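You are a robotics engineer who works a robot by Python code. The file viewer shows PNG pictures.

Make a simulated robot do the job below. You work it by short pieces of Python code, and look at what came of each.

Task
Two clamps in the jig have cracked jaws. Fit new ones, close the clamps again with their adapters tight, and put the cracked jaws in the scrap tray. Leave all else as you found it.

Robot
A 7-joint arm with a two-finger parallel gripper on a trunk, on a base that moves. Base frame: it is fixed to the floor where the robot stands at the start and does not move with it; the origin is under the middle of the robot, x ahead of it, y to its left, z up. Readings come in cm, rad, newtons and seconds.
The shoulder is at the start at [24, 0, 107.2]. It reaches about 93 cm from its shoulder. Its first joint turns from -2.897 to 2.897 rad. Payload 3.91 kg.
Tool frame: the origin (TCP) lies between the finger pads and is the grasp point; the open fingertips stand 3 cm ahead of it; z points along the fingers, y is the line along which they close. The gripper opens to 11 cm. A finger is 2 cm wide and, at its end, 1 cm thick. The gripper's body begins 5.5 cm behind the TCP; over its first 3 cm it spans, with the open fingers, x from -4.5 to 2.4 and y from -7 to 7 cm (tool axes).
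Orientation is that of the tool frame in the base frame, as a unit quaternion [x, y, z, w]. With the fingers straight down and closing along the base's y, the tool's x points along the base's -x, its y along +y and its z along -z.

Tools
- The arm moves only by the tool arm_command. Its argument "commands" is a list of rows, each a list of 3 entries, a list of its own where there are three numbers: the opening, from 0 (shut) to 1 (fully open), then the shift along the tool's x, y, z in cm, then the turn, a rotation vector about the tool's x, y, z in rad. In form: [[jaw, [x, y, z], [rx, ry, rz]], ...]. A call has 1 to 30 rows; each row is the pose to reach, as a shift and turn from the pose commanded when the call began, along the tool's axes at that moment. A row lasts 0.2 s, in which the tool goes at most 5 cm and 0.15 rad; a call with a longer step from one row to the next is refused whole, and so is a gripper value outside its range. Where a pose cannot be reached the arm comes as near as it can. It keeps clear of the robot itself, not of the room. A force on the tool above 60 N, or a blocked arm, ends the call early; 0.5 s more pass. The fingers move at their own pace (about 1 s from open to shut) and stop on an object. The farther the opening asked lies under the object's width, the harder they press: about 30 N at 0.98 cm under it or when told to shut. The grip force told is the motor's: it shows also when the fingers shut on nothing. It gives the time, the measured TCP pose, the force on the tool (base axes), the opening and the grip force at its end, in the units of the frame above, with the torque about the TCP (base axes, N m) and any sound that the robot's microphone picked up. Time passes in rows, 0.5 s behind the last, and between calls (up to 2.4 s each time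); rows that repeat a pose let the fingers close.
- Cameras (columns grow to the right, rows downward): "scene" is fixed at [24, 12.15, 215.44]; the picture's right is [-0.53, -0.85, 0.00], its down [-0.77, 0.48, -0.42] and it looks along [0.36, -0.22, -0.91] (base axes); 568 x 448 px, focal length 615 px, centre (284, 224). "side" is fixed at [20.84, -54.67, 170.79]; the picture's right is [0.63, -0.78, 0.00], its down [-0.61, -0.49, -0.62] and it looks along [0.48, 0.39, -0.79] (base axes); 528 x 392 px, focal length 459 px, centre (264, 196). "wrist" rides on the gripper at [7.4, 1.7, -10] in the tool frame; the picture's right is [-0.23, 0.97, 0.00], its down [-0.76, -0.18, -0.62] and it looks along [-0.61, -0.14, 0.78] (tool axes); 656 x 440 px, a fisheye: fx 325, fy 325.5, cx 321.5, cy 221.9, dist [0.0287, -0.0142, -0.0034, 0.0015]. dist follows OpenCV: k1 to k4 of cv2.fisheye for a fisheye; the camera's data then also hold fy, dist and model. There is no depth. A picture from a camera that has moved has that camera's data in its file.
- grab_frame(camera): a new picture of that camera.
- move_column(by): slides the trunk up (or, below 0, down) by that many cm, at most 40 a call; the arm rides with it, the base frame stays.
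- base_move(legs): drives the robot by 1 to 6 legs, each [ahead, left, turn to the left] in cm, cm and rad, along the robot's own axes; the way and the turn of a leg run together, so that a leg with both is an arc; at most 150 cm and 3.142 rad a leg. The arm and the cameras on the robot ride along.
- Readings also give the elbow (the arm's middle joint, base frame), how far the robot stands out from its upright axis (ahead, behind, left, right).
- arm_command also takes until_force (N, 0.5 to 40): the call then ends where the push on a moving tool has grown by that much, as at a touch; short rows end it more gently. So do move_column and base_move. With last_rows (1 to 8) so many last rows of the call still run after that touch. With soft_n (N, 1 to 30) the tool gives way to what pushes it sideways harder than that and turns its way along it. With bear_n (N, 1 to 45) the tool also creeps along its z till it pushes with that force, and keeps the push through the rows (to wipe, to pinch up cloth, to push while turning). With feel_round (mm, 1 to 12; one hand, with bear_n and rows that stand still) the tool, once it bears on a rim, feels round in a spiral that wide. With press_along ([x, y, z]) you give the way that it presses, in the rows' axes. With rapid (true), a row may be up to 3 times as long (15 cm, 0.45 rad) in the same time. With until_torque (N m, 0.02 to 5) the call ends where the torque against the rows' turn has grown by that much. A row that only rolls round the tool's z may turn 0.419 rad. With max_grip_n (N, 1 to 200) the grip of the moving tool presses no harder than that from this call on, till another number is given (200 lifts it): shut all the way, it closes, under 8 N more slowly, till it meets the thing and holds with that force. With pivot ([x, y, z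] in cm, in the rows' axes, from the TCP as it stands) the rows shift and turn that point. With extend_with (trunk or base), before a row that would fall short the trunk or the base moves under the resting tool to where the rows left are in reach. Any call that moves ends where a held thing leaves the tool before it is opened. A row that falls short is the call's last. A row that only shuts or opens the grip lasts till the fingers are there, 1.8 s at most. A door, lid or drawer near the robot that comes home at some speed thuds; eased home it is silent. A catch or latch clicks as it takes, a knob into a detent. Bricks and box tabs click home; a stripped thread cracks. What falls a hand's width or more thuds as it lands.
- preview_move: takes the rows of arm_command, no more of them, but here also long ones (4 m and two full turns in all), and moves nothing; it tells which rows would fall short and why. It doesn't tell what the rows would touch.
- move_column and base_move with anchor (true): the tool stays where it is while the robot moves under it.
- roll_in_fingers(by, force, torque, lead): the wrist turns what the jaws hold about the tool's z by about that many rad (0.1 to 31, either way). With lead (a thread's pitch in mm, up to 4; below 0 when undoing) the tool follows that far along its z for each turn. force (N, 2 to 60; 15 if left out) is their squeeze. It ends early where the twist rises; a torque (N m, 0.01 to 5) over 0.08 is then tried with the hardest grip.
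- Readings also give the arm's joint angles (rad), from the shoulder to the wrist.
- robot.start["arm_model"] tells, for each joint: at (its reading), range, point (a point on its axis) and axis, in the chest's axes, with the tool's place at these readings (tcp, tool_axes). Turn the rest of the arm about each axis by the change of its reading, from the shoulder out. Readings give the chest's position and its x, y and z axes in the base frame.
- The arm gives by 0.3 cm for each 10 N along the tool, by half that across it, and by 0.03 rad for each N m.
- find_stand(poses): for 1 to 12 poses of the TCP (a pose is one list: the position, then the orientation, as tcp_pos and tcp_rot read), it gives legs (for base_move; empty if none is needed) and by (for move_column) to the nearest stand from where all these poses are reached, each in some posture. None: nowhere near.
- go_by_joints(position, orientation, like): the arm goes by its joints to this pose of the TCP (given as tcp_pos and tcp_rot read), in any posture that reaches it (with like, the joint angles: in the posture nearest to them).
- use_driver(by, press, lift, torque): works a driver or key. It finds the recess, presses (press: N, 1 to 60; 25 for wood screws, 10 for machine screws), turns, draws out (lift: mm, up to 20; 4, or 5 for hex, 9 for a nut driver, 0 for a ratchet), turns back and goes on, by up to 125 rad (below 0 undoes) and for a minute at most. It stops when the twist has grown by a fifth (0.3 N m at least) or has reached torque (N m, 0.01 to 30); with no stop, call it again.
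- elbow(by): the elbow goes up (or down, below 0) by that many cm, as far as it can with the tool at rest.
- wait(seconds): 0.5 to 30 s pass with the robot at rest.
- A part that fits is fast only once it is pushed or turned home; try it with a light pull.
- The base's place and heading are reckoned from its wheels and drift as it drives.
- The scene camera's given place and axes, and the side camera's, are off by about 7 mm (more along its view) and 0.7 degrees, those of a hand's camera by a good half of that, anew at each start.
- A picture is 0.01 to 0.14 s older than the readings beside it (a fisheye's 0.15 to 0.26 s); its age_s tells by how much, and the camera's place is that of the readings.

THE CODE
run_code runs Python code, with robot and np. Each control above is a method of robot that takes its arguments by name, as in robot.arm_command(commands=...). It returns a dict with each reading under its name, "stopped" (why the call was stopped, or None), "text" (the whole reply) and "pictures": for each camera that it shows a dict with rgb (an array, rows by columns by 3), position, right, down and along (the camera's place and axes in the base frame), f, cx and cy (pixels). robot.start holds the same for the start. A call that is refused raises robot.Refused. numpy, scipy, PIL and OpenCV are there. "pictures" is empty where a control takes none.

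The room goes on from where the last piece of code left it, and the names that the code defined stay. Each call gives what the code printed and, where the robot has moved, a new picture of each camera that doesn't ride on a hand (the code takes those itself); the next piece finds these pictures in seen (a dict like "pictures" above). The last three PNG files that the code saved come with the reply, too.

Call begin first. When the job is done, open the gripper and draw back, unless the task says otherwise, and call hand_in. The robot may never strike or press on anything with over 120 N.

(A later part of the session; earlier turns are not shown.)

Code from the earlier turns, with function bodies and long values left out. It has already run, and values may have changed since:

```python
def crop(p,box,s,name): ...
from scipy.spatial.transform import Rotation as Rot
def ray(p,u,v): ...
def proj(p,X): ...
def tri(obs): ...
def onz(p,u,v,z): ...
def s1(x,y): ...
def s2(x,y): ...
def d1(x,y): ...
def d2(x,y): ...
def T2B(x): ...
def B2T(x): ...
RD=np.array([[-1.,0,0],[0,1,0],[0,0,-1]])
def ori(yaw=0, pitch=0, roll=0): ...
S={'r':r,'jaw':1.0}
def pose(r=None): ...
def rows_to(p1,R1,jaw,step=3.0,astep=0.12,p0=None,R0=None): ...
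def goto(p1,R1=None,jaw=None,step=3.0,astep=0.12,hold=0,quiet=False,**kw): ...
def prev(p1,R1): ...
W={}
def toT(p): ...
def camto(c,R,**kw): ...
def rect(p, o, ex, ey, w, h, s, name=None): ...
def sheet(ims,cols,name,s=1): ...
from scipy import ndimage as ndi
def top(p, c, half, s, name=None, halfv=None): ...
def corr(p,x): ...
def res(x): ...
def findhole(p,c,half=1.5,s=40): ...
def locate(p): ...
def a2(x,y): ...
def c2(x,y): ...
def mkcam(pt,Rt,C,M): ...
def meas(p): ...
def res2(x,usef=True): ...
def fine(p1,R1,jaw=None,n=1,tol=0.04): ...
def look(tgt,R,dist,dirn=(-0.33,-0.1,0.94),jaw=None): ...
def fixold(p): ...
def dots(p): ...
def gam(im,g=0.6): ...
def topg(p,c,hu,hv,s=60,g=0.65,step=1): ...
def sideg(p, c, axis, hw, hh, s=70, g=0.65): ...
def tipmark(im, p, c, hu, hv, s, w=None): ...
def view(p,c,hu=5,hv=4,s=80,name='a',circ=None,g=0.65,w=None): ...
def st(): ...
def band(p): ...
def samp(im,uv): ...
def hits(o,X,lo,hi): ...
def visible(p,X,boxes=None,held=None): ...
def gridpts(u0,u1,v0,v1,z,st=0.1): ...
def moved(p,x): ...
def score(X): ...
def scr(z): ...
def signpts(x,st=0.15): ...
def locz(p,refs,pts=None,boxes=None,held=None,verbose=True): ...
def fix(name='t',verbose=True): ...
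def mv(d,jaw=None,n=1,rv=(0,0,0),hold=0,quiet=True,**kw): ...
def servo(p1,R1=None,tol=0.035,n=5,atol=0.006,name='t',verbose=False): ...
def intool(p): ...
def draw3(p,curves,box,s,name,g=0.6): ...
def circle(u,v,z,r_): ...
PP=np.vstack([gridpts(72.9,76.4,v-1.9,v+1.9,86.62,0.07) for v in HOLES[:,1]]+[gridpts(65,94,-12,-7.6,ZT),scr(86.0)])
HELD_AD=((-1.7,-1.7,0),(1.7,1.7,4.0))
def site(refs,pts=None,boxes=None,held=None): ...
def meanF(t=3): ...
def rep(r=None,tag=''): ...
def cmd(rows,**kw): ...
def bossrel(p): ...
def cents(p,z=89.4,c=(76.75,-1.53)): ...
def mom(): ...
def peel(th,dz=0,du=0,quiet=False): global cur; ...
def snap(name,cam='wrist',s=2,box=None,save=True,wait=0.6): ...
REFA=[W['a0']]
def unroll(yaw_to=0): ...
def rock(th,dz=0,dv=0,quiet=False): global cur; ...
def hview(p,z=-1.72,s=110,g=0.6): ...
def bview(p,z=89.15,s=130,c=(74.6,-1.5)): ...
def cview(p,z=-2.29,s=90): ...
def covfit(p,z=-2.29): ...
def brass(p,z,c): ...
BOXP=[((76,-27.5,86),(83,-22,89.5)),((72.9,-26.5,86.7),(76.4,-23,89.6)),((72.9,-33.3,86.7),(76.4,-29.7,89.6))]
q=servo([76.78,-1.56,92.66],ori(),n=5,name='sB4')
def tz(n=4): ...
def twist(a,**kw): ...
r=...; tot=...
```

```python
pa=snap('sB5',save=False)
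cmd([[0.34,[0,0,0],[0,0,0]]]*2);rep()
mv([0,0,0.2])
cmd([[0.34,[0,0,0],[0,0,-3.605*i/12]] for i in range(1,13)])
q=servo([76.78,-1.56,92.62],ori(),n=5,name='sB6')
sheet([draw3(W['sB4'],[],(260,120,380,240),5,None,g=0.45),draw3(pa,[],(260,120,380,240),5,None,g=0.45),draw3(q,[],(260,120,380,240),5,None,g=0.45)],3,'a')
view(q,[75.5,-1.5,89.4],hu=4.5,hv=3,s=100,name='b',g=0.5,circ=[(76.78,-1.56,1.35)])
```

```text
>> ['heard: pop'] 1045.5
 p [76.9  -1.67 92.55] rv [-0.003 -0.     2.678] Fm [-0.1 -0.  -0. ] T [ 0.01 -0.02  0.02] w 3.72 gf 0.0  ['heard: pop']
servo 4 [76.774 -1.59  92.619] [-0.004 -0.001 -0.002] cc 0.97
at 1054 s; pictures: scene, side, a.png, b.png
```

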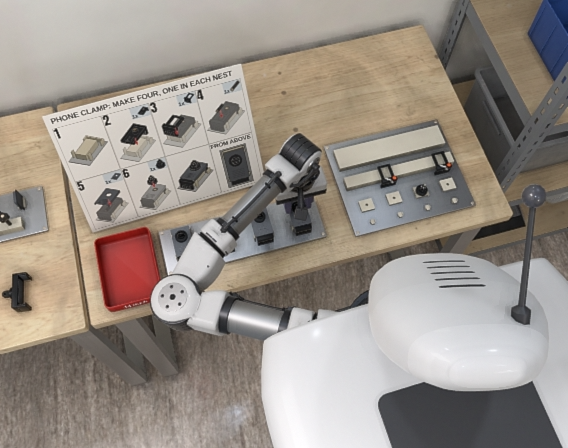

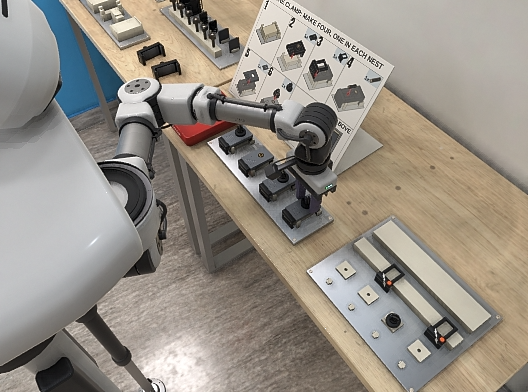

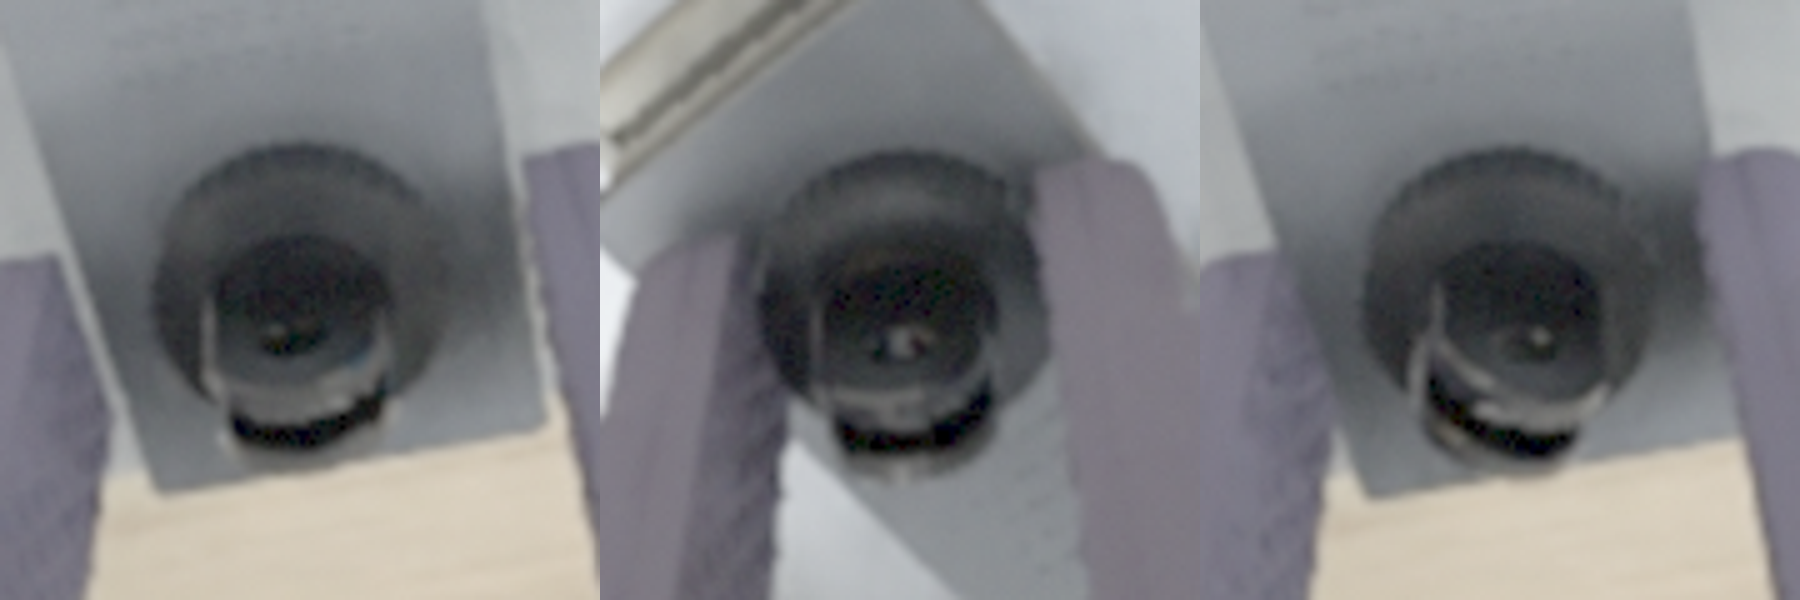

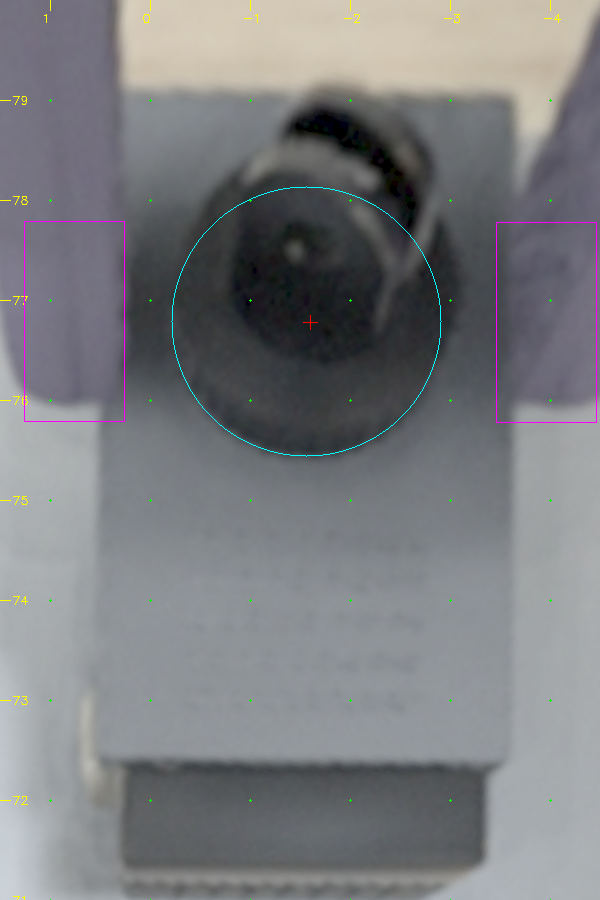

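```python
cmd([[0.0,[0,0,0],[0,0,0]]]*3,max_grip_n=200);rep()
q=fix()
cmd([[0.34,[0,0,0],[0,0,0]]]*2);rep()
S['r']=robot.wait(seconds=3);rep()
```

```text
>> ['heard: snap'] 1055.1
 p [76.94 -1.62 92.53] rv [-0.006  0.001 -0.003] Fm [ 0.1 -0.3  0.5] T [ 0.   -0.01 -0.03] w 2.63 gf 29.8  ['heard: snap']
loc [76.773 -1.583 92.641] [-0.005 -0.001 -0.002] d [-0.064  0.017  0.095] n 25000 cc 0.97
  >> ['heard: pop'] 1056.5
 p [76.92 -1.64 92.46] rv [ 0.     0.    -0.001] Fm [ 0.1 -0.   0.2] T [ 0.02 -0.01  0.01] w 3.72 gf 0.1  ['heard: pop']
 p [76.93 -1.65 92.47] rv [ 0.     0.    -0.001] Fm [-0.1  0.  -0.1] T [ 0.04 -0.02  0.  ] w 3.72 gf 0.0
at 1060 s; pictures: scene, side
```

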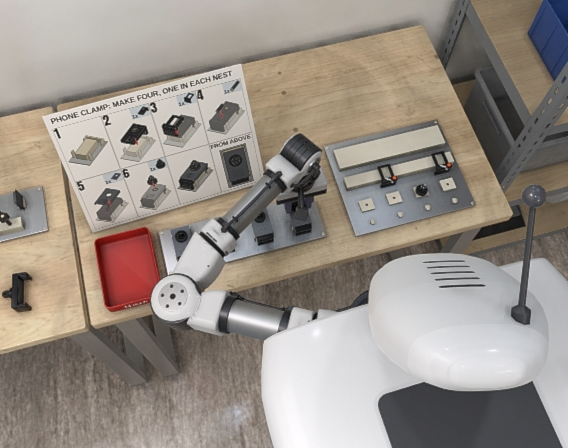

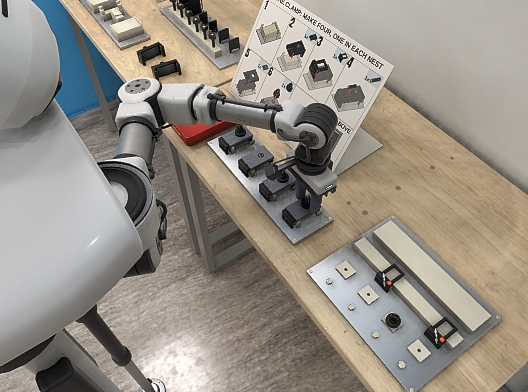

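```python
q=servo([76.78,-1.58,92.87],ori(),n=2)
cmd([[0.0,[0,0,0],[0,0,0]]]*3,max_grip_n=15);rep()
q=fix()
cmd([[0.32,[0,0,0],[0,0,0]]]*2);rep()
S['r']=robot.wait(seconds=3);rep()
```

```text
servo 1 [76.769 -1.612 92.884] [ 0.    -0.002 -0.001] cc 0.97
  >> ['heard: snap'] 1062.8
 p [76.9  -1.53 92.8 ] rv [ 0.     0.    -0.001] Fm [-0.1 -0.   0.1] T [-0.01  0.03  0.  ] w 2.68 gf 14.5  ['heard: snap']
loc [76.765 -1.613 92.886] [-0.    -0.002 -0.001] d [-0.091 -0.036  0.094] n 25000 cc 0.97
  >> ['heard: pop'] 1064.2
 p [76.9  -1.54 92.8 ] rv [ 0.     0.    -0.001] Fm [-0.   0.2 -0.1] T [-0.05 -0.01  0.  ] w 3.55 gf 0.1  ['heard: pop']
 p [76.9  -1.54 92.8 ] rv [ 0.     0.    -0.001] Fm [-0.1  0.   0.1] T [-0.01 -0.03  0.02] w 3.55 gf 0.0
at 1067 s; pictures: scene, side
```

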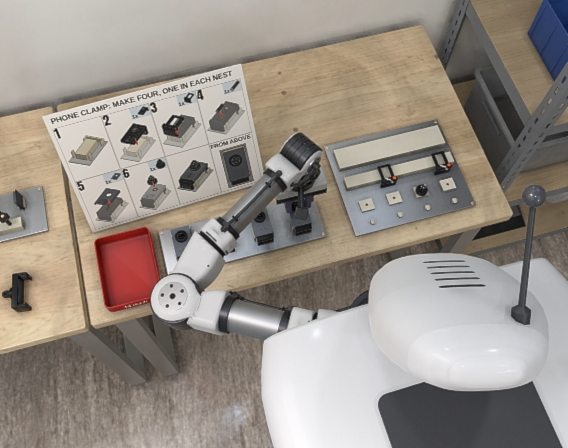

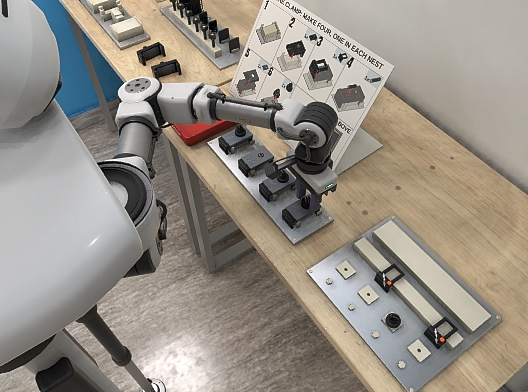

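```python
q=servo([76.78,-1.58,92.68],ori(),n=2)
def cycle(a,show=True):
    cmd([[0.0,[0,0,0],[0,0,0]]]*2,max_grip_n=200);h0='snap' in S['r']['text']
    n=2;r=cmd([[0.0,[0,0,0],[0,0,a*i/n]] for i in range(1,n+1)]);t=B2T(r['torque'])[2];hh='heard' in r['text']
    r=cmd([[0.31,[0,0,0],[0,0,0]]]*2);h1='pop' in r['text']
    S['r']=robot.wait(seconds=1.5);h1=h1 or 'pop' in S['r']['text']
    yaw=Rot.from_matrix(pose()[1]@RD.T).as_rotvec()[2]
    print('turn %.2f yaw %.3f Tz %.2f snap %s pop %s'%(a,yaw,t,h0,h1));return h1
for k in range(8):
    if not cycle(-0.07):break
q=fix('sB7');view(q,[75.5,-1.5,89.4],hu=4.5,hv=3,s=100,name='b',g=0.5)
```

```text
servo 1 [76.763 -1.613 92.689] [-0.001 -0.002 -0.001] cc 0.97
  >> ['heard: snap'] 1069.9
  >> ['heard: pop'] 1071.5
turn -0.07 yaw 0.070 Tz -0.18 snap True pop True
  >> ['heard: snap'] 1074.0
  >> ['heard: pop'] 1075.6
turn -0.07 yaw 0.138 Tz -0.25 snap True pop True
  >> ['heard: snap'] 1078.1
  >> ['heard: pop'] 1079.7
turn -0.07 yaw 0.204 Tz -0.25 snap True pop True
  >> ['heard: snap'] 1082.2
  >> ['heard: pop'] 1083.9
turn -0.07 yaw 0.279 Tz -0.24 snap True pop True
  >> ['heard: snap'] 1086.4
  >> ['heard: pop'] 1088.0
turn -0.07 yaw 0.350 Tz -0.18 snap True pop True
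  >> ['heard: snap'] 1090.5
  >> ['heard: pop'] 1091.9
turn -0.07 yaw 0.417 Tz -0.22 snap True pop True
  >> ['heard: snap'] 1094.4
  >> ['heard: pop'] 1096.0
turn -0.07 yaw 0.489 Tz -0.24 snap True pop True
  >> ['heard: snap'] 1098.5
  >> ['heard: pop'] 1100.3
turn -0.07 yaw 0.557 Tz -0.19 snap True pop True
loc [76.775 -1.625 92.669] [ 0.009 -0.006  0.56 ] d [-0.077 -0.063  0.135] n 14500 cc 0.86
at 1102 s; pictures: scene, side, b.png
```

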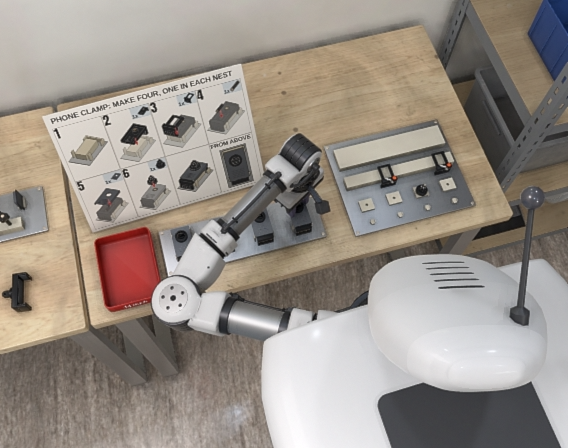

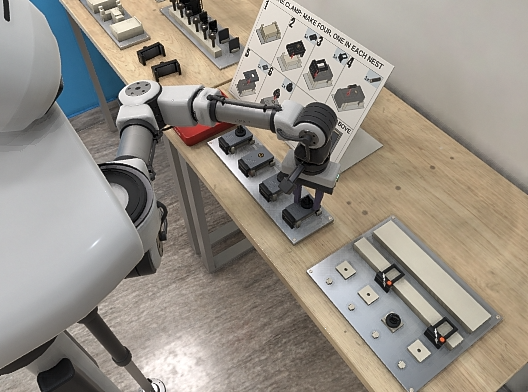

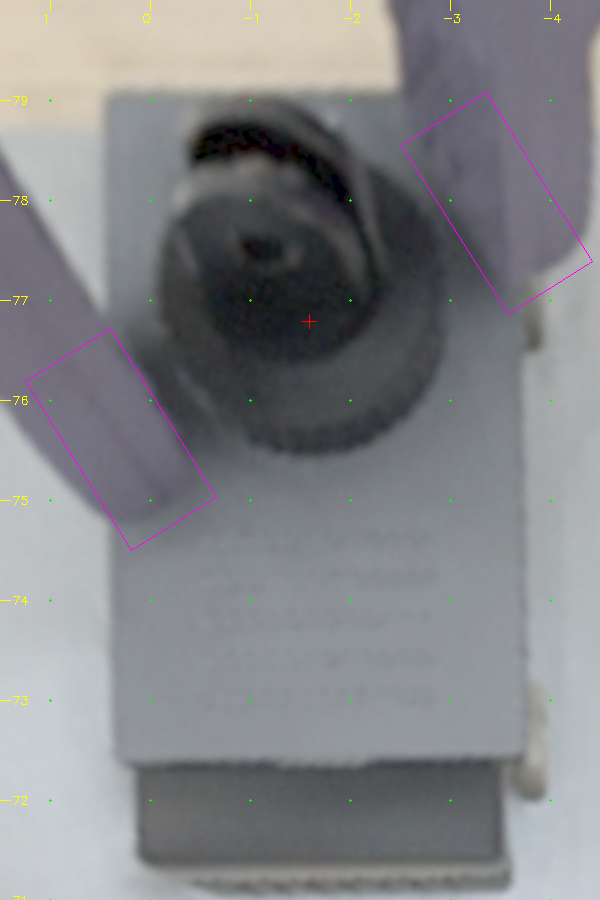

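```python
mv([0,0,3.2],n=3);goto([80,-2,96.3],ori(),jaw=0.7,quiet=True)
goto([82,-3.2,95.5],ori(),quiet=True);q=fix('top1')
def aview(p,v,z=91.6):return view(p,[76.8,v,z],hu=2,hv=2,s=130,name=None,g=0.4)
sheet([aview(q,-1.58),aview(W['j0'],-1.58),aview(q,7.38)],3,'a')
```

```text
loc [81.793 -3.241 95.301] [-0.003  0.001 -0.003] d [-0.199  0.061 -0.002] n 21593 cc 0.87
at 1106 s; pictures: scene, side, a.png
```

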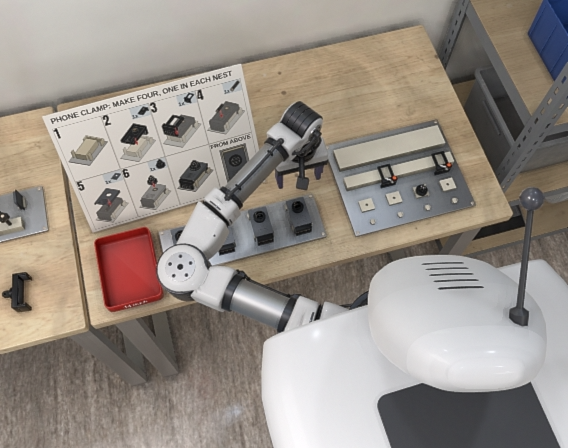

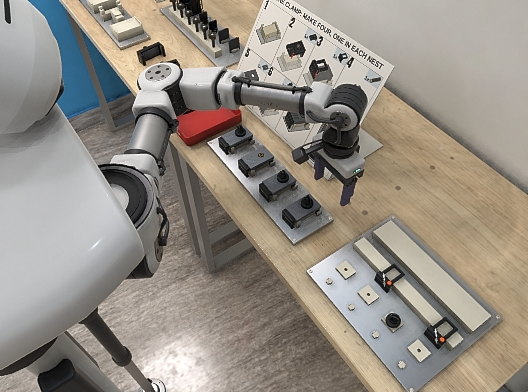

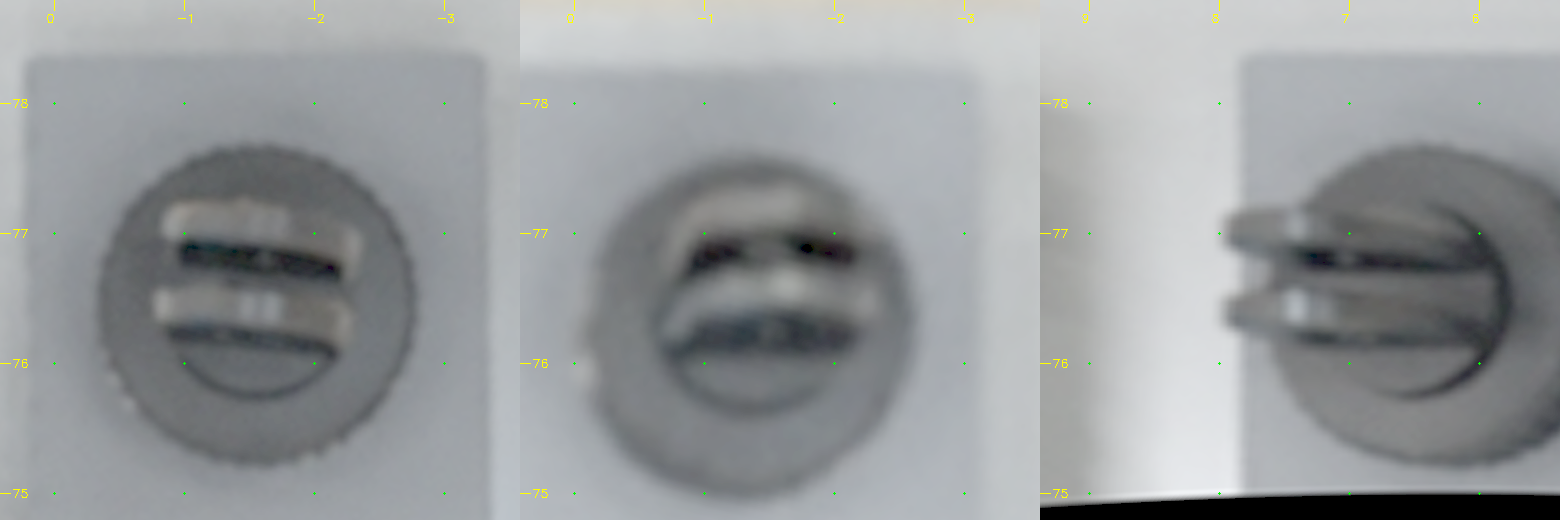

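```python
goto([76.78,-1.58,95.8],ori(),jaw=0.34,quiet=True)
goto([76.78,-1.58,93.2],ori(),quiet=True,step=1.5)
q=servo([76.78,-1.58,92.68],ori(),n=3)
for k in range(8):
    if not cycle(-0.07):break
mv([0,0,3.2],n=3);goto([80,-2,96.3],ori(),jaw=0.7,quiet=True)
goto([82,-3.2,95.5],ori(),quiet=True);q=fix('top2')
sheet([aview(W['top1'],-1.58),aview(q,-1.58)],2,'a')
```

```text
servo 1 [76.781 -1.564 92.748] [ 0.004 -0.001  0.   ] cc 0.97
  >> ['heard: snap'] 1110.7
  >> ['heard: pop'] 1112.1
turn -0.07 yaw 0.070 Tz -0.18 snap True pop True
  >> ['heard: snap'] 1114.6
turn -0.07 yaw 0.130 Tz -0.17 snap True pop False
loc [81.838 -3.139 95.536] [ 0.005  0.002 -0.002] d [-0.225  0.003 -0.013] n 21952 cc 0.86
at 1121 s; pictures: scene, side, a.png
```

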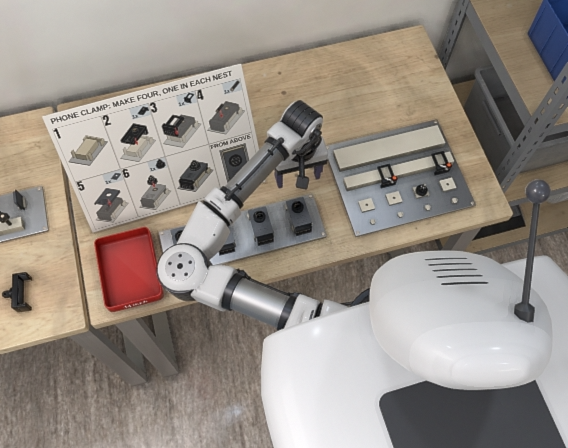

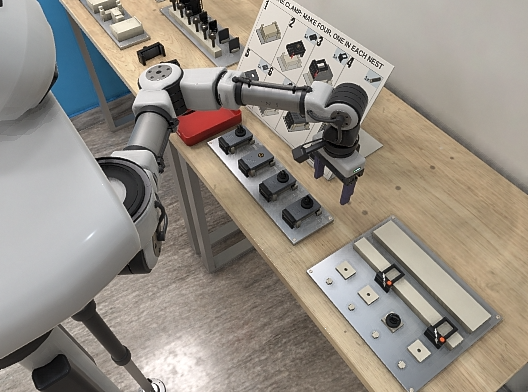

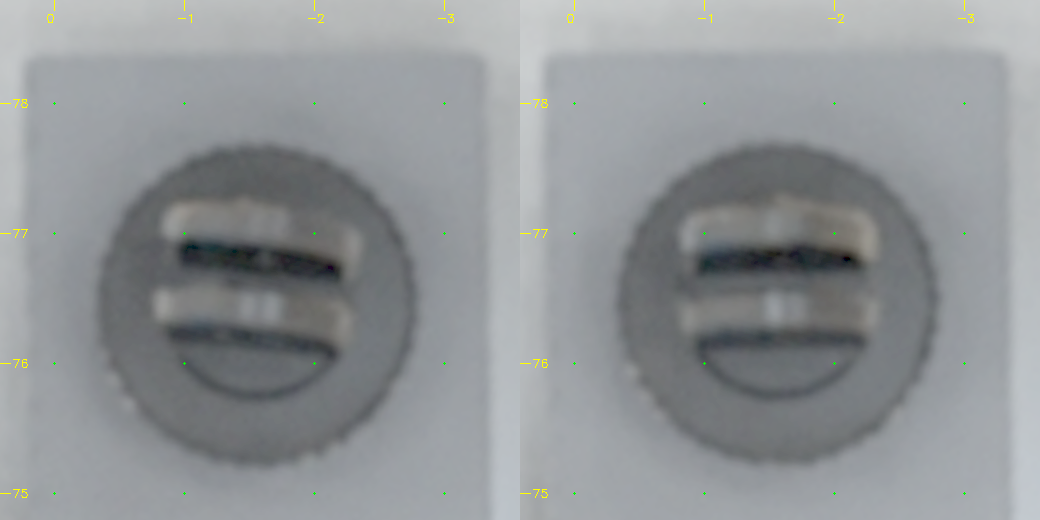

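```python
def angle(p,v,z=91.4):
    im=np.log(top(p,[76.72,v,z],1.2,100).astype(float).mean(2)+10)
    # locate the dark slot between the prongs and fit a line along it
    g_=ndi.gaussian_filter(im,(3,6));xs=np.arange(75,166);ys=[]
    y0=np.argmin(g_[60:135,100:140].mean(1))+60
    for x in xs:
        seg=g_[y0-22:y0+23,x];w=np.clip(seg.min()+0.5*(np.median(seg)-seg.min())+0.15-seg,0,None);ys.append((w*np.arange(y0-22,y0+23)).sum()/w.sum())
    a=np.polyfit(xs,ys,1)[0]
    im2=top(p,[79.1,v,89.38],0.4,100,halfv=1.7).astype(float).mean(2);gy=np.abs(ndi.gaussian_filter(im2,(2,8),order=(1,0)));gy=np.clip(gy-0.5*gy.max(0),0,None)
    e=(gy*np.arange(80)[:,None]).sum(0)/gy.sum(0);b=np.polyfit(np.arange(340),e,1)[0]
    return round(a,3),round(b,3),round(a-b,3)
print('top1',angle(W['top1'],-1.58),'top2',angle(W['top2'],-1.58))
mv([0,0,1.0]);goto([82,5.75,96],ori(),quiet=True);mv([0,0,-0.5]);p3=snap('top3',save=False);print('good',angle(p3,7.38))
sheet([aview(W['top2'],-1.58),aview(p3,7.38)],2,'a')
```

```text
top1 (np.float64(0.108), np.float64(-0.026), np.float64(0.134)) top2 (np.float64(-0.02), np.float64(-0.015), np.float64(-0.004))
good (np.float64(-0.005), np.float64(-0.002), np.float64(-0.003))
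at 1124 s; pictures: scene, side, a.png
```

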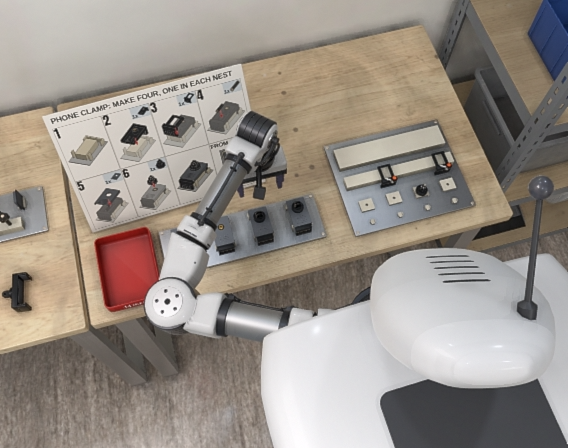

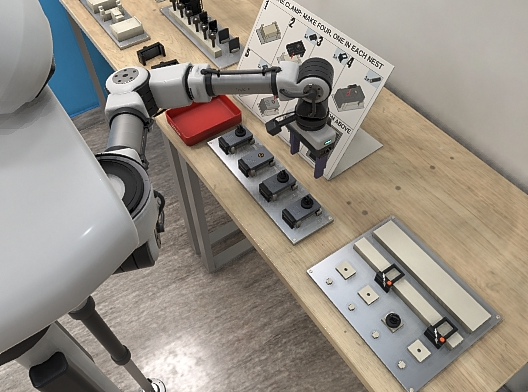

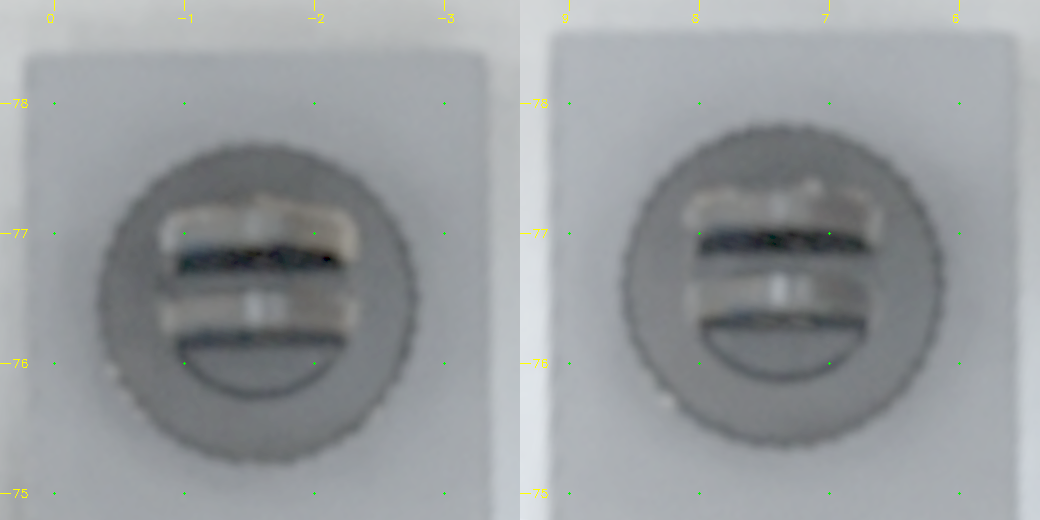

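```python
print(pose(), S['jaw'], S['r']['joint angles'], S['r'].get('elbow'))
for k in ['n4','n5','n6','adB_pre','adB0','adB_hand','sB0','sB1','sB2','A_closed']:
    print(k, W[k]['tool'][0], W[k]['tcp'][0], W[k]['w'], W[k].get('cc'))
```

```text
(array([82.007,  5.71 , 95.55 ]), array([[-1.   ,  0.001, -0.003],
       [ 0.001,  1.   ,  0.004],
       [ 0.003,  0.004, -1.   ]])) 0.7 [-1.185, 1.459, 1.45, 1.988, -1.517, -1.731, -0.773] [60.14, 10.93, 110.54]
n4 [ 75.968 -31.585  92.994] [ 75.956 -31.579  92.97 ] 2.68 None
n5 [ 74.686 -31.584  89.803] [ 74.676 -31.533  89.79 ] 2.68 0.9575979709876733
n6 [ 74.799 -31.582  93.837] [ 74.952 -31.616  93.77 ] 3.67 0.8821014224305014
adB_pre [ 74.655 -24.738  89.879] [ 74.669 -24.609  89.83 ] 3.92 0.9412327908030499
adB0 [ 74.641 -24.783  89.819] [ 74.688 -24.771  89.89 ] 2.67 0.937557005202902
adB_hand [ 74.635 -24.788  96.812] [ 74.688 -24.771  96.81 ] 2.67 None
sB0 [76.644 -1.53  92.966] [76.795 -1.628 92.85 ] 2.67 0.9725769147606572
sB1 [76.826 -1.55  92.905] [76.882 -1.538 92.77 ] 3.74 0.9677331143711736
sB2 [76.828 -1.551 92.901] [76.882 -1.538 92.77 ] 2.65 0.9696235525054889
A_closed [76.612 16.403 93.681] [76.484 16.451 93.66 ] 5.26 0.9724178732733468
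at 1124 s; pictures: none, as the robot has not moved
```

```python
goto([82,5.7,98.5],ori(),jaw=0.7,quiet=True)
goto([74.66,-31.55,98.5],ori(),jaw=0.5,quiet=True)
goto([74.66,-31.55,94.0],ori(),jaw=0.36,hold=1)
site([W['n6'],W['n4']],PP,BOXP)
q=servo([74.66,-31.555,93.8],name='adA_above')
crop(q,(0,0,656,440),1.6,'a.png')
view(q,[74.66,-31.555,89.0],hu=3,hv=3,s=110,name='b',circ=[(74.66,-31.555,1.35)])
print(S['r']['joint angles'],S['r']['elbow'])
```

```text
p [ 74.46 -31.56  94.06] rv [-0.002 -0.    -0.007] F [ 0.6 -0.2  0.2] T [-0.02 -0.01 -0.02] w 3.99 gf 0.0  
servo 3 [ 74.643 -31.544  93.766] [-0.001  0.001  0.001] cc 0.95
[-0.321, 1.482, 1.503, 1.97, -1.513, -1.667, -1.625] [70.9, -17.29, 110.83]
at 1132 s; pictures: scene, side, a.png, b.png
```

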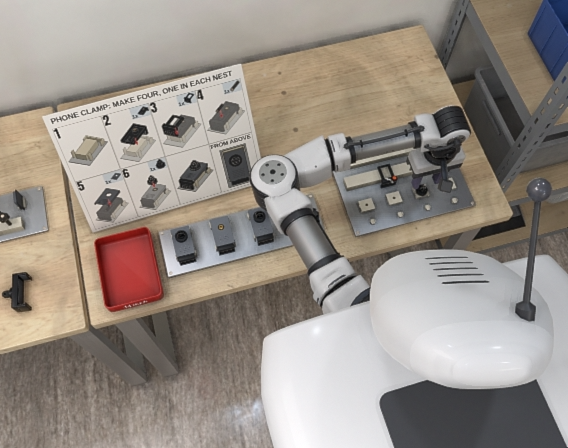

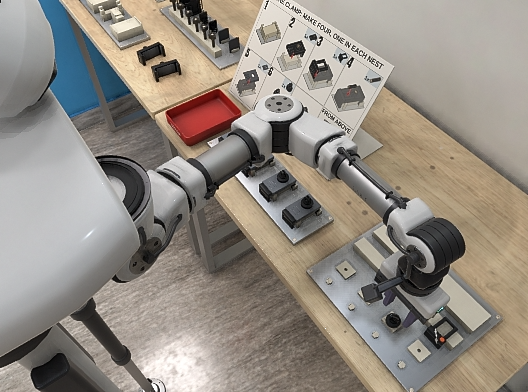

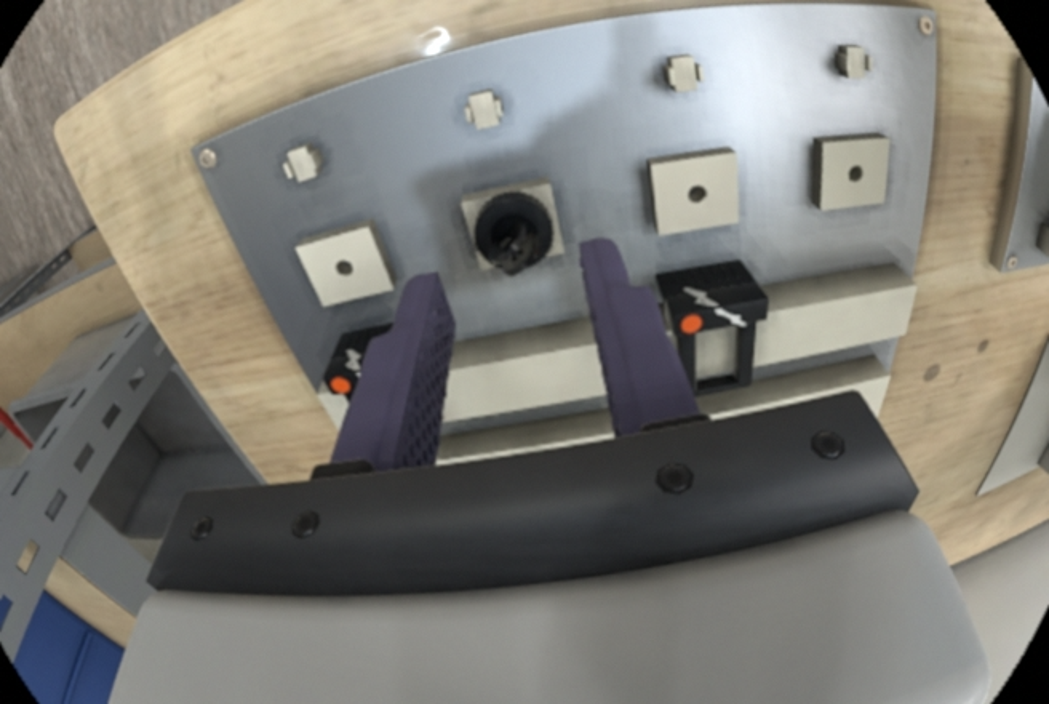

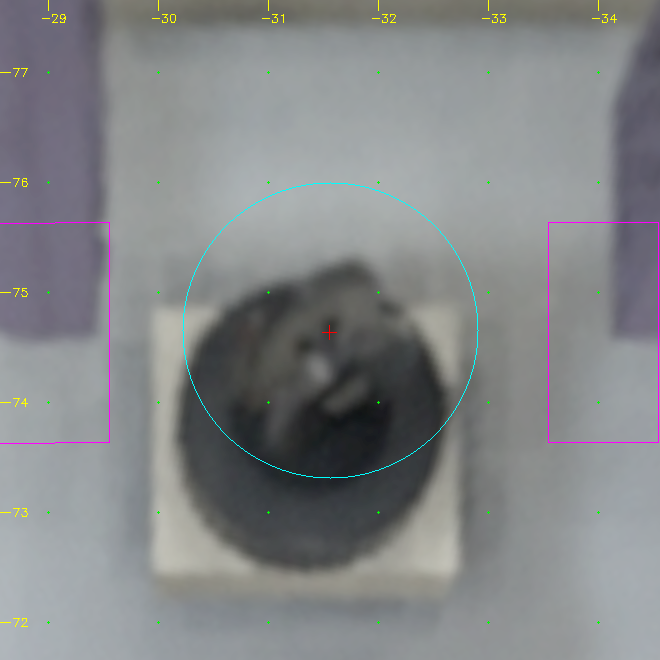

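```python
site([W['n5'],W['n4']],PP,BOXP)
mv([0,0,-3.0],n=3)
q=servo([74.66,-31.555,89.87],name='adA_pre')
a=draw3(q,[circle(74.66,-31.555,87.32,1.35),circle(74.66,-31.555,86.62,1.35)],(270,130,370,230),7,None)
b=draw3(W['adB_pre'],[circle(74.66,-24.75,87.32,1.35),circle(74.66,-24.75,86.62,1.35)],(270,130,370,230),7,None)
sheet([a,b],2,'a');rep()
```

```text
servo 1 [ 74.653 -31.537  89.955] [ 0.001 -0.001  0.001] cc 0.88
 p [ 74.67 -31.46  89.79] rv [-0.002 -0.     0.001] Fm [-0.3 -0.1  0.1] T [-0.01  0.02  0.02] w 3.99 gf 0.1
at 1135 s; pictures: scene, side, a.png
```

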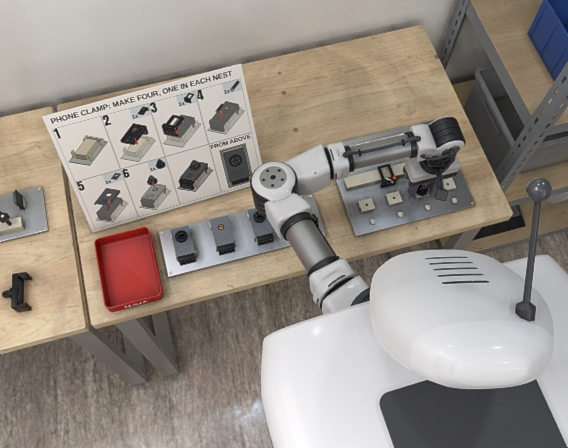

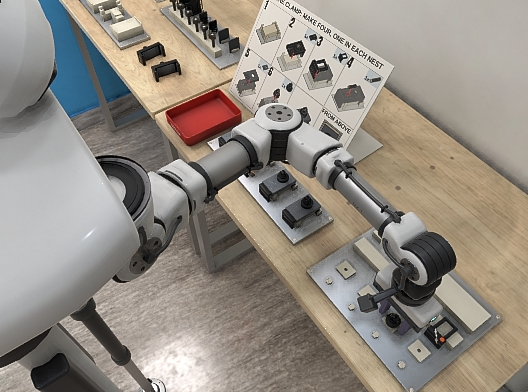

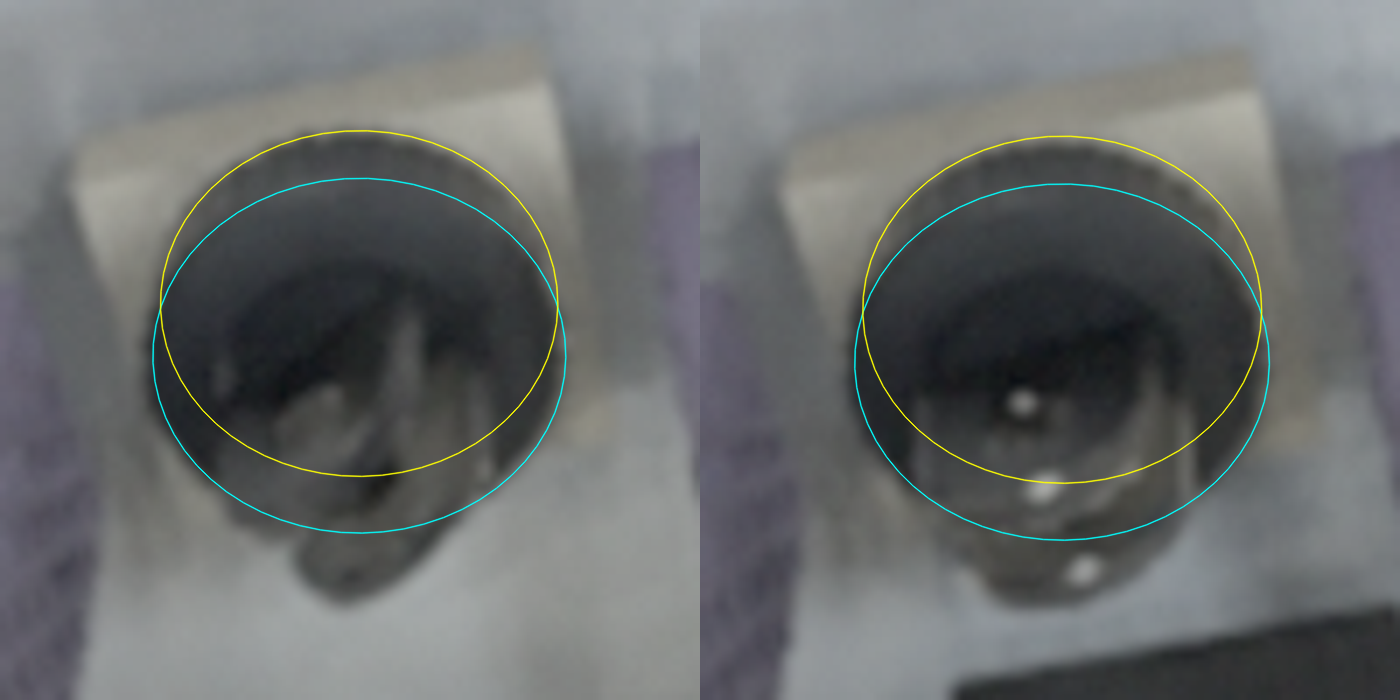

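```python
mv([0,-0.02,-0.08],n=1,hold=1)
cmd([[0.29,[0,0,0],[0,0,0]]]*2)
cmd([[0.0,[0,0,0],[0,0,0]]]*3,max_grip_n=25);rep()
q=fix('adA0')
mv([0,0,1.5],n=5,hold=1,quiet=False)
mv([0,0,5.5],n=4,hold=1,quiet=False)
p=snap('adA_hand',save=False)
a=draw3(intool(p),[circle(0,0,-3.2,1.35),circle(0,0,-2.5,1.35)],(270,130,370,230),7,None)
b=draw3(intool(W['adB_hand']),[circle(0,0,-3.2,1.35),circle(0,0,-2.5,1.35)],(270,130,370,230),7,None)
sheet([a,b],2,'a')
```

```text
p [ 74.76 -31.52  89.71] rv [-0.002 -0.     0.001] Fm [-0.   0.2  0.2] T [-0.01  0.02  0.  ] w 2.67 gf 23.6  
loc [ 74.652 -31.526  89.852] [ 0.    -0.002  0.001] d [-0.105 -0.026  0.149] n 17715 cc 0.89
 p [ 74.67 -31.39  91.14] rv [-0.002 -0.     0.001] F [0.5 0.3 1. ] T [-0.01 -0.02  0.  ] w 2.67 gf 23.5  
 p [ 74.66 -31.57  96.77] rv [0.    0.    0.001] F [-0.7  0.1 -1. ] T [-0.02 -0.03  0.03] w 2.67 gf 23.3
at 1142 s; pictures: scene, side, a.png
```

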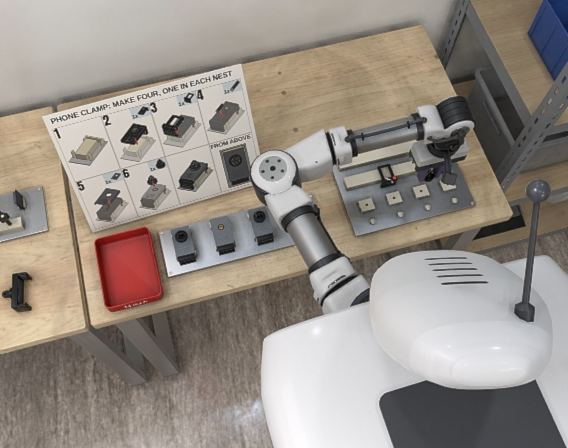

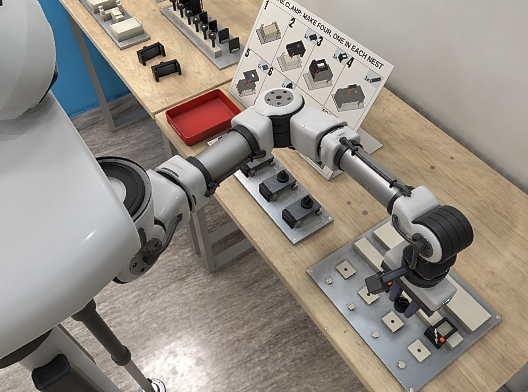

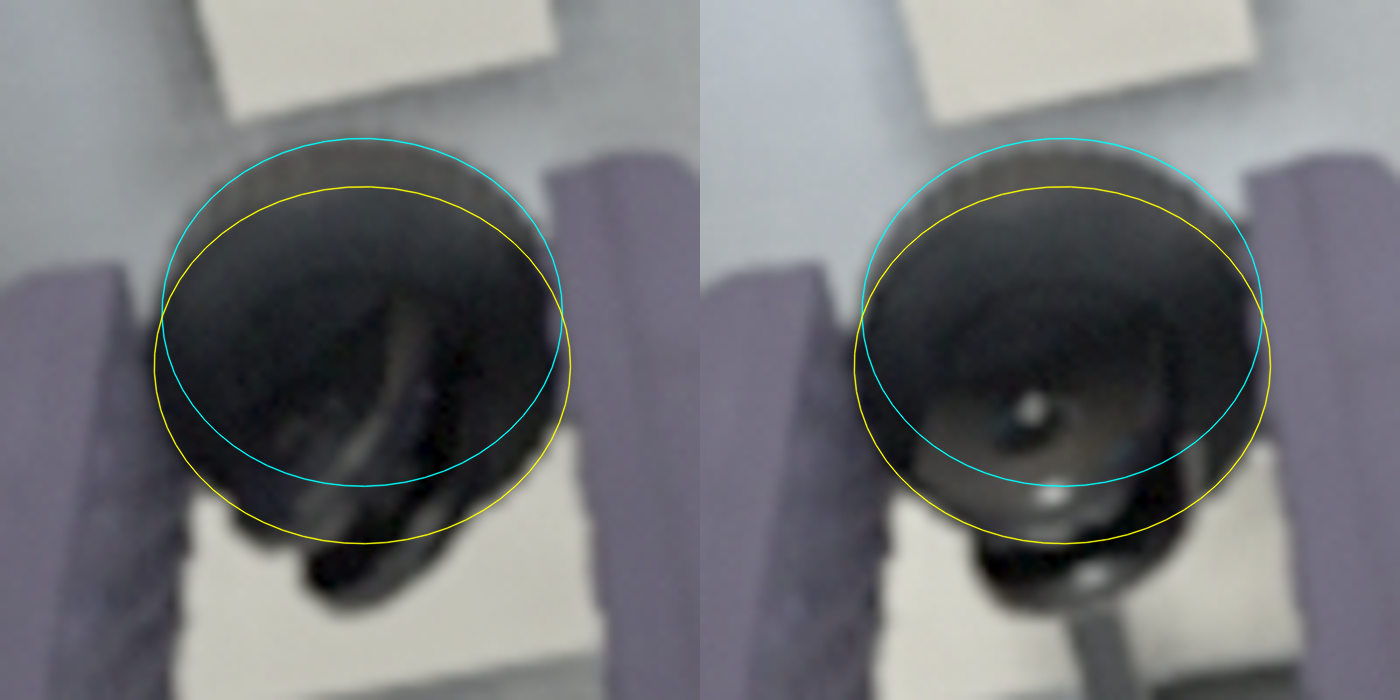

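```python
goto([74.7,-31.5,99],ori(),quiet=True)
goto([76.8,16.35,99],ori(),quiet=True)
goto([76.8,16.35,95.0],ori(),hold=1)
site(REFA+[W['A_closed']],held=HELD_AD)
q=servo([76.85,16.35,94.6],name='sA_above')
print(brass(W['A_closed'],89.3,(76.8,16.35)), brass(W['B_closed'],89.4,(76.8,-1.55)))
print(brass(q,89.3,(76.8,16.35)))
crop(q,(200,60,460,280),4,'a.png')
a=view(q,[76.8,16.35,89.3],hu=2,hv=2,s=150,name=None,circ=[(76.85,16.35,0.32)])
b=view(W['A_closed'],[76.8,16.35,89.3],hu=2,hv=2,s=150,name=None,circ=[(76.85,16.35,0.32)])
sheet([a,b],2,'b')
print(S['r']['joint angles'],S['r']['elbow'])
```

```text
p [76.9  16.12 94.88] rv [-0.     0.002  0.001] F [ 0.1  0.2 -0.9] T [-0.03  0.01 -0.02] w 2.67 gf 23.4  
servo 1 [76.882 16.373 94.566] [-0.001  0.003  0.001] cc 0.98
[76.846 16.351] [76.782 -1.56 ]
[76.425 16.308]
[-1.473, 1.478, 1.447, 2.03, -1.543, -1.724, -0.531] [51.37, 16.57, 109.76]
at 1149 s; pictures: scene, side, a.png, b.png
```

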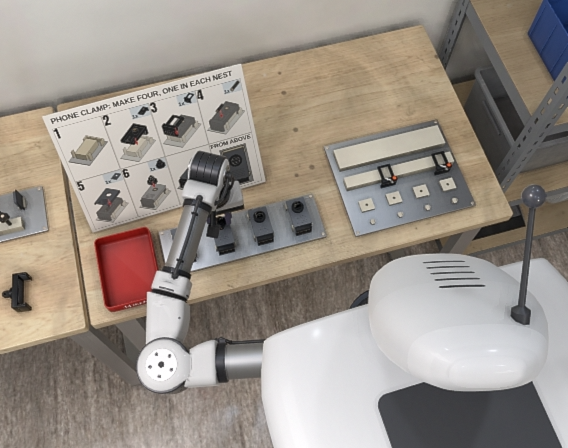

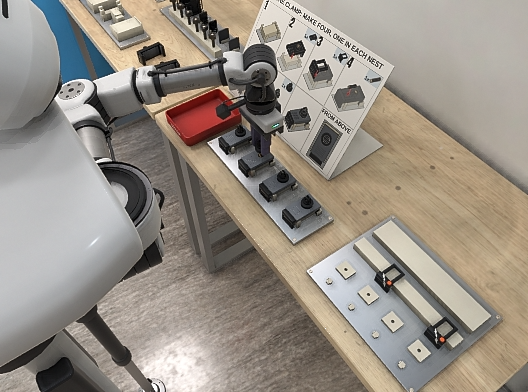

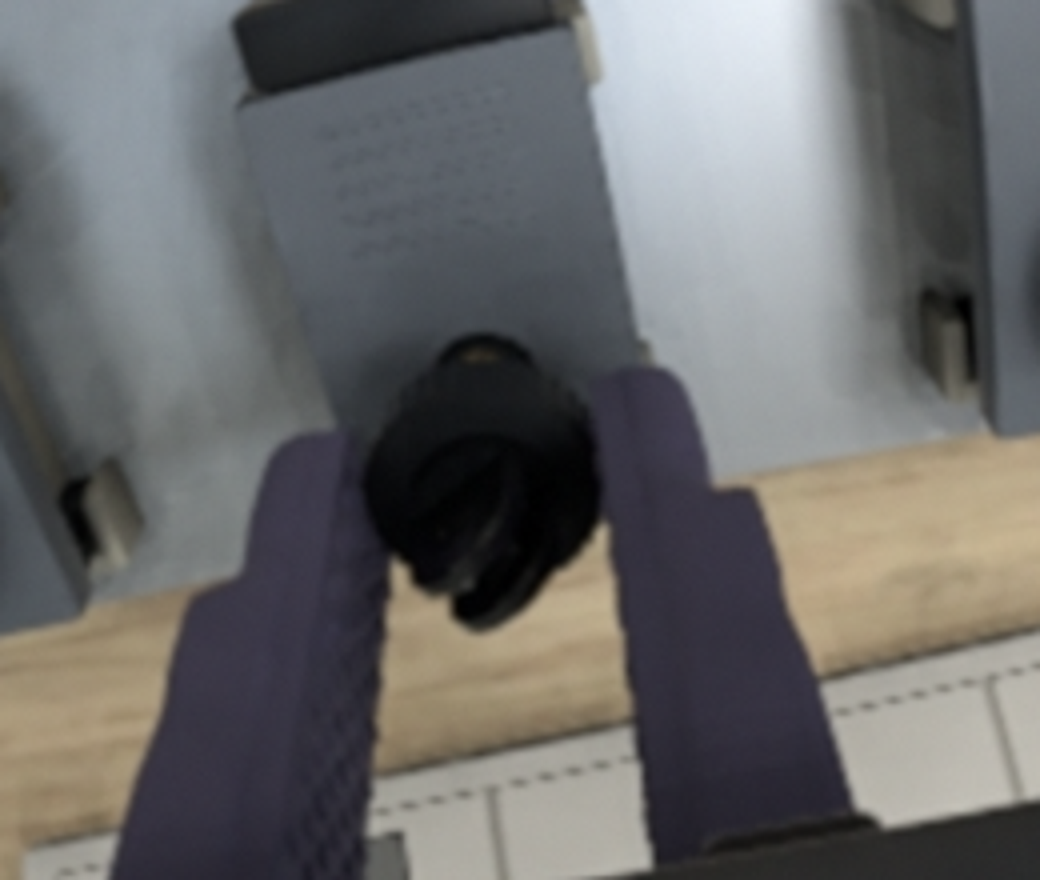

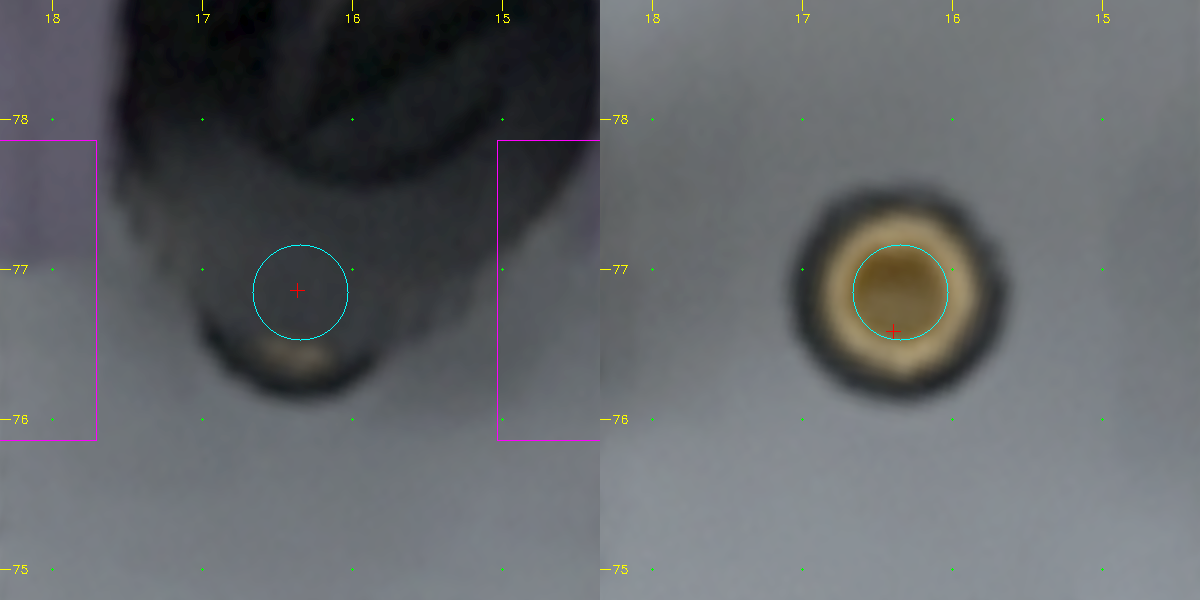

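```python
mv([-0.02,-0.02,-0.9],n=3)
q=servo([76.85,16.35,93.65],name='sA_pre',tol=0.03)
print('F0',meanF(1.5))
mv([0,0,-1.1],n=14,quiet=False,until_force=3)
print('F',meanF(2));q=fix('sA0')
```

```text
servo 5 [76.813 16.41  93.704] [-0.002  0.003  0.001] cc 0.98
F0 [ 0.104 -0.031 -0.26 ]
 p [76.79 16.31 92.86] rv [-0.001  0.004  0.001] F [-0.  -0.2  1.1] T [-0.04 -0.01 -0.02] w 2.67 gf 23.7 STOP stopped in row 14: the force on the tool changed by as much  
F [0.504 1.965 0.34 ]
loc [76.827 16.324 92.824] [-0.     0.003  0.   ] d [ 0.083  0.036 -0.032] n 25000 cc 0.97
at 1162 s; pictures: scene, side
```

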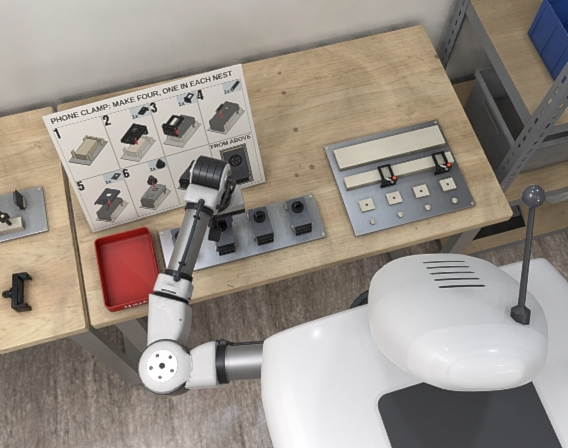

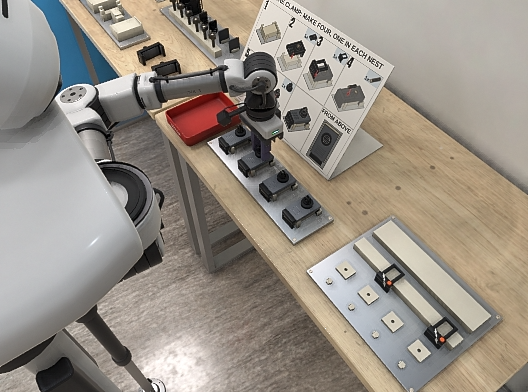

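```python
mv([0.01,0.04,0],n=1,hold=1);print('F',meanF(2))
rows=[[0.0,[0,0,0],[0,0,0]]]*3+[[0.0,[0,0,0],[0,0,2.9*i/24]] for i in range(1,25)]+[[0.0,[0,0,0],[0,0,2.9]]]*2
print(robot.preview_move(commands=rows)['text'][:400])
```

```text
F [-0.266  0.797 -0.02 ]
every row is in reach
at 1165 s; pictures: scene, side
```

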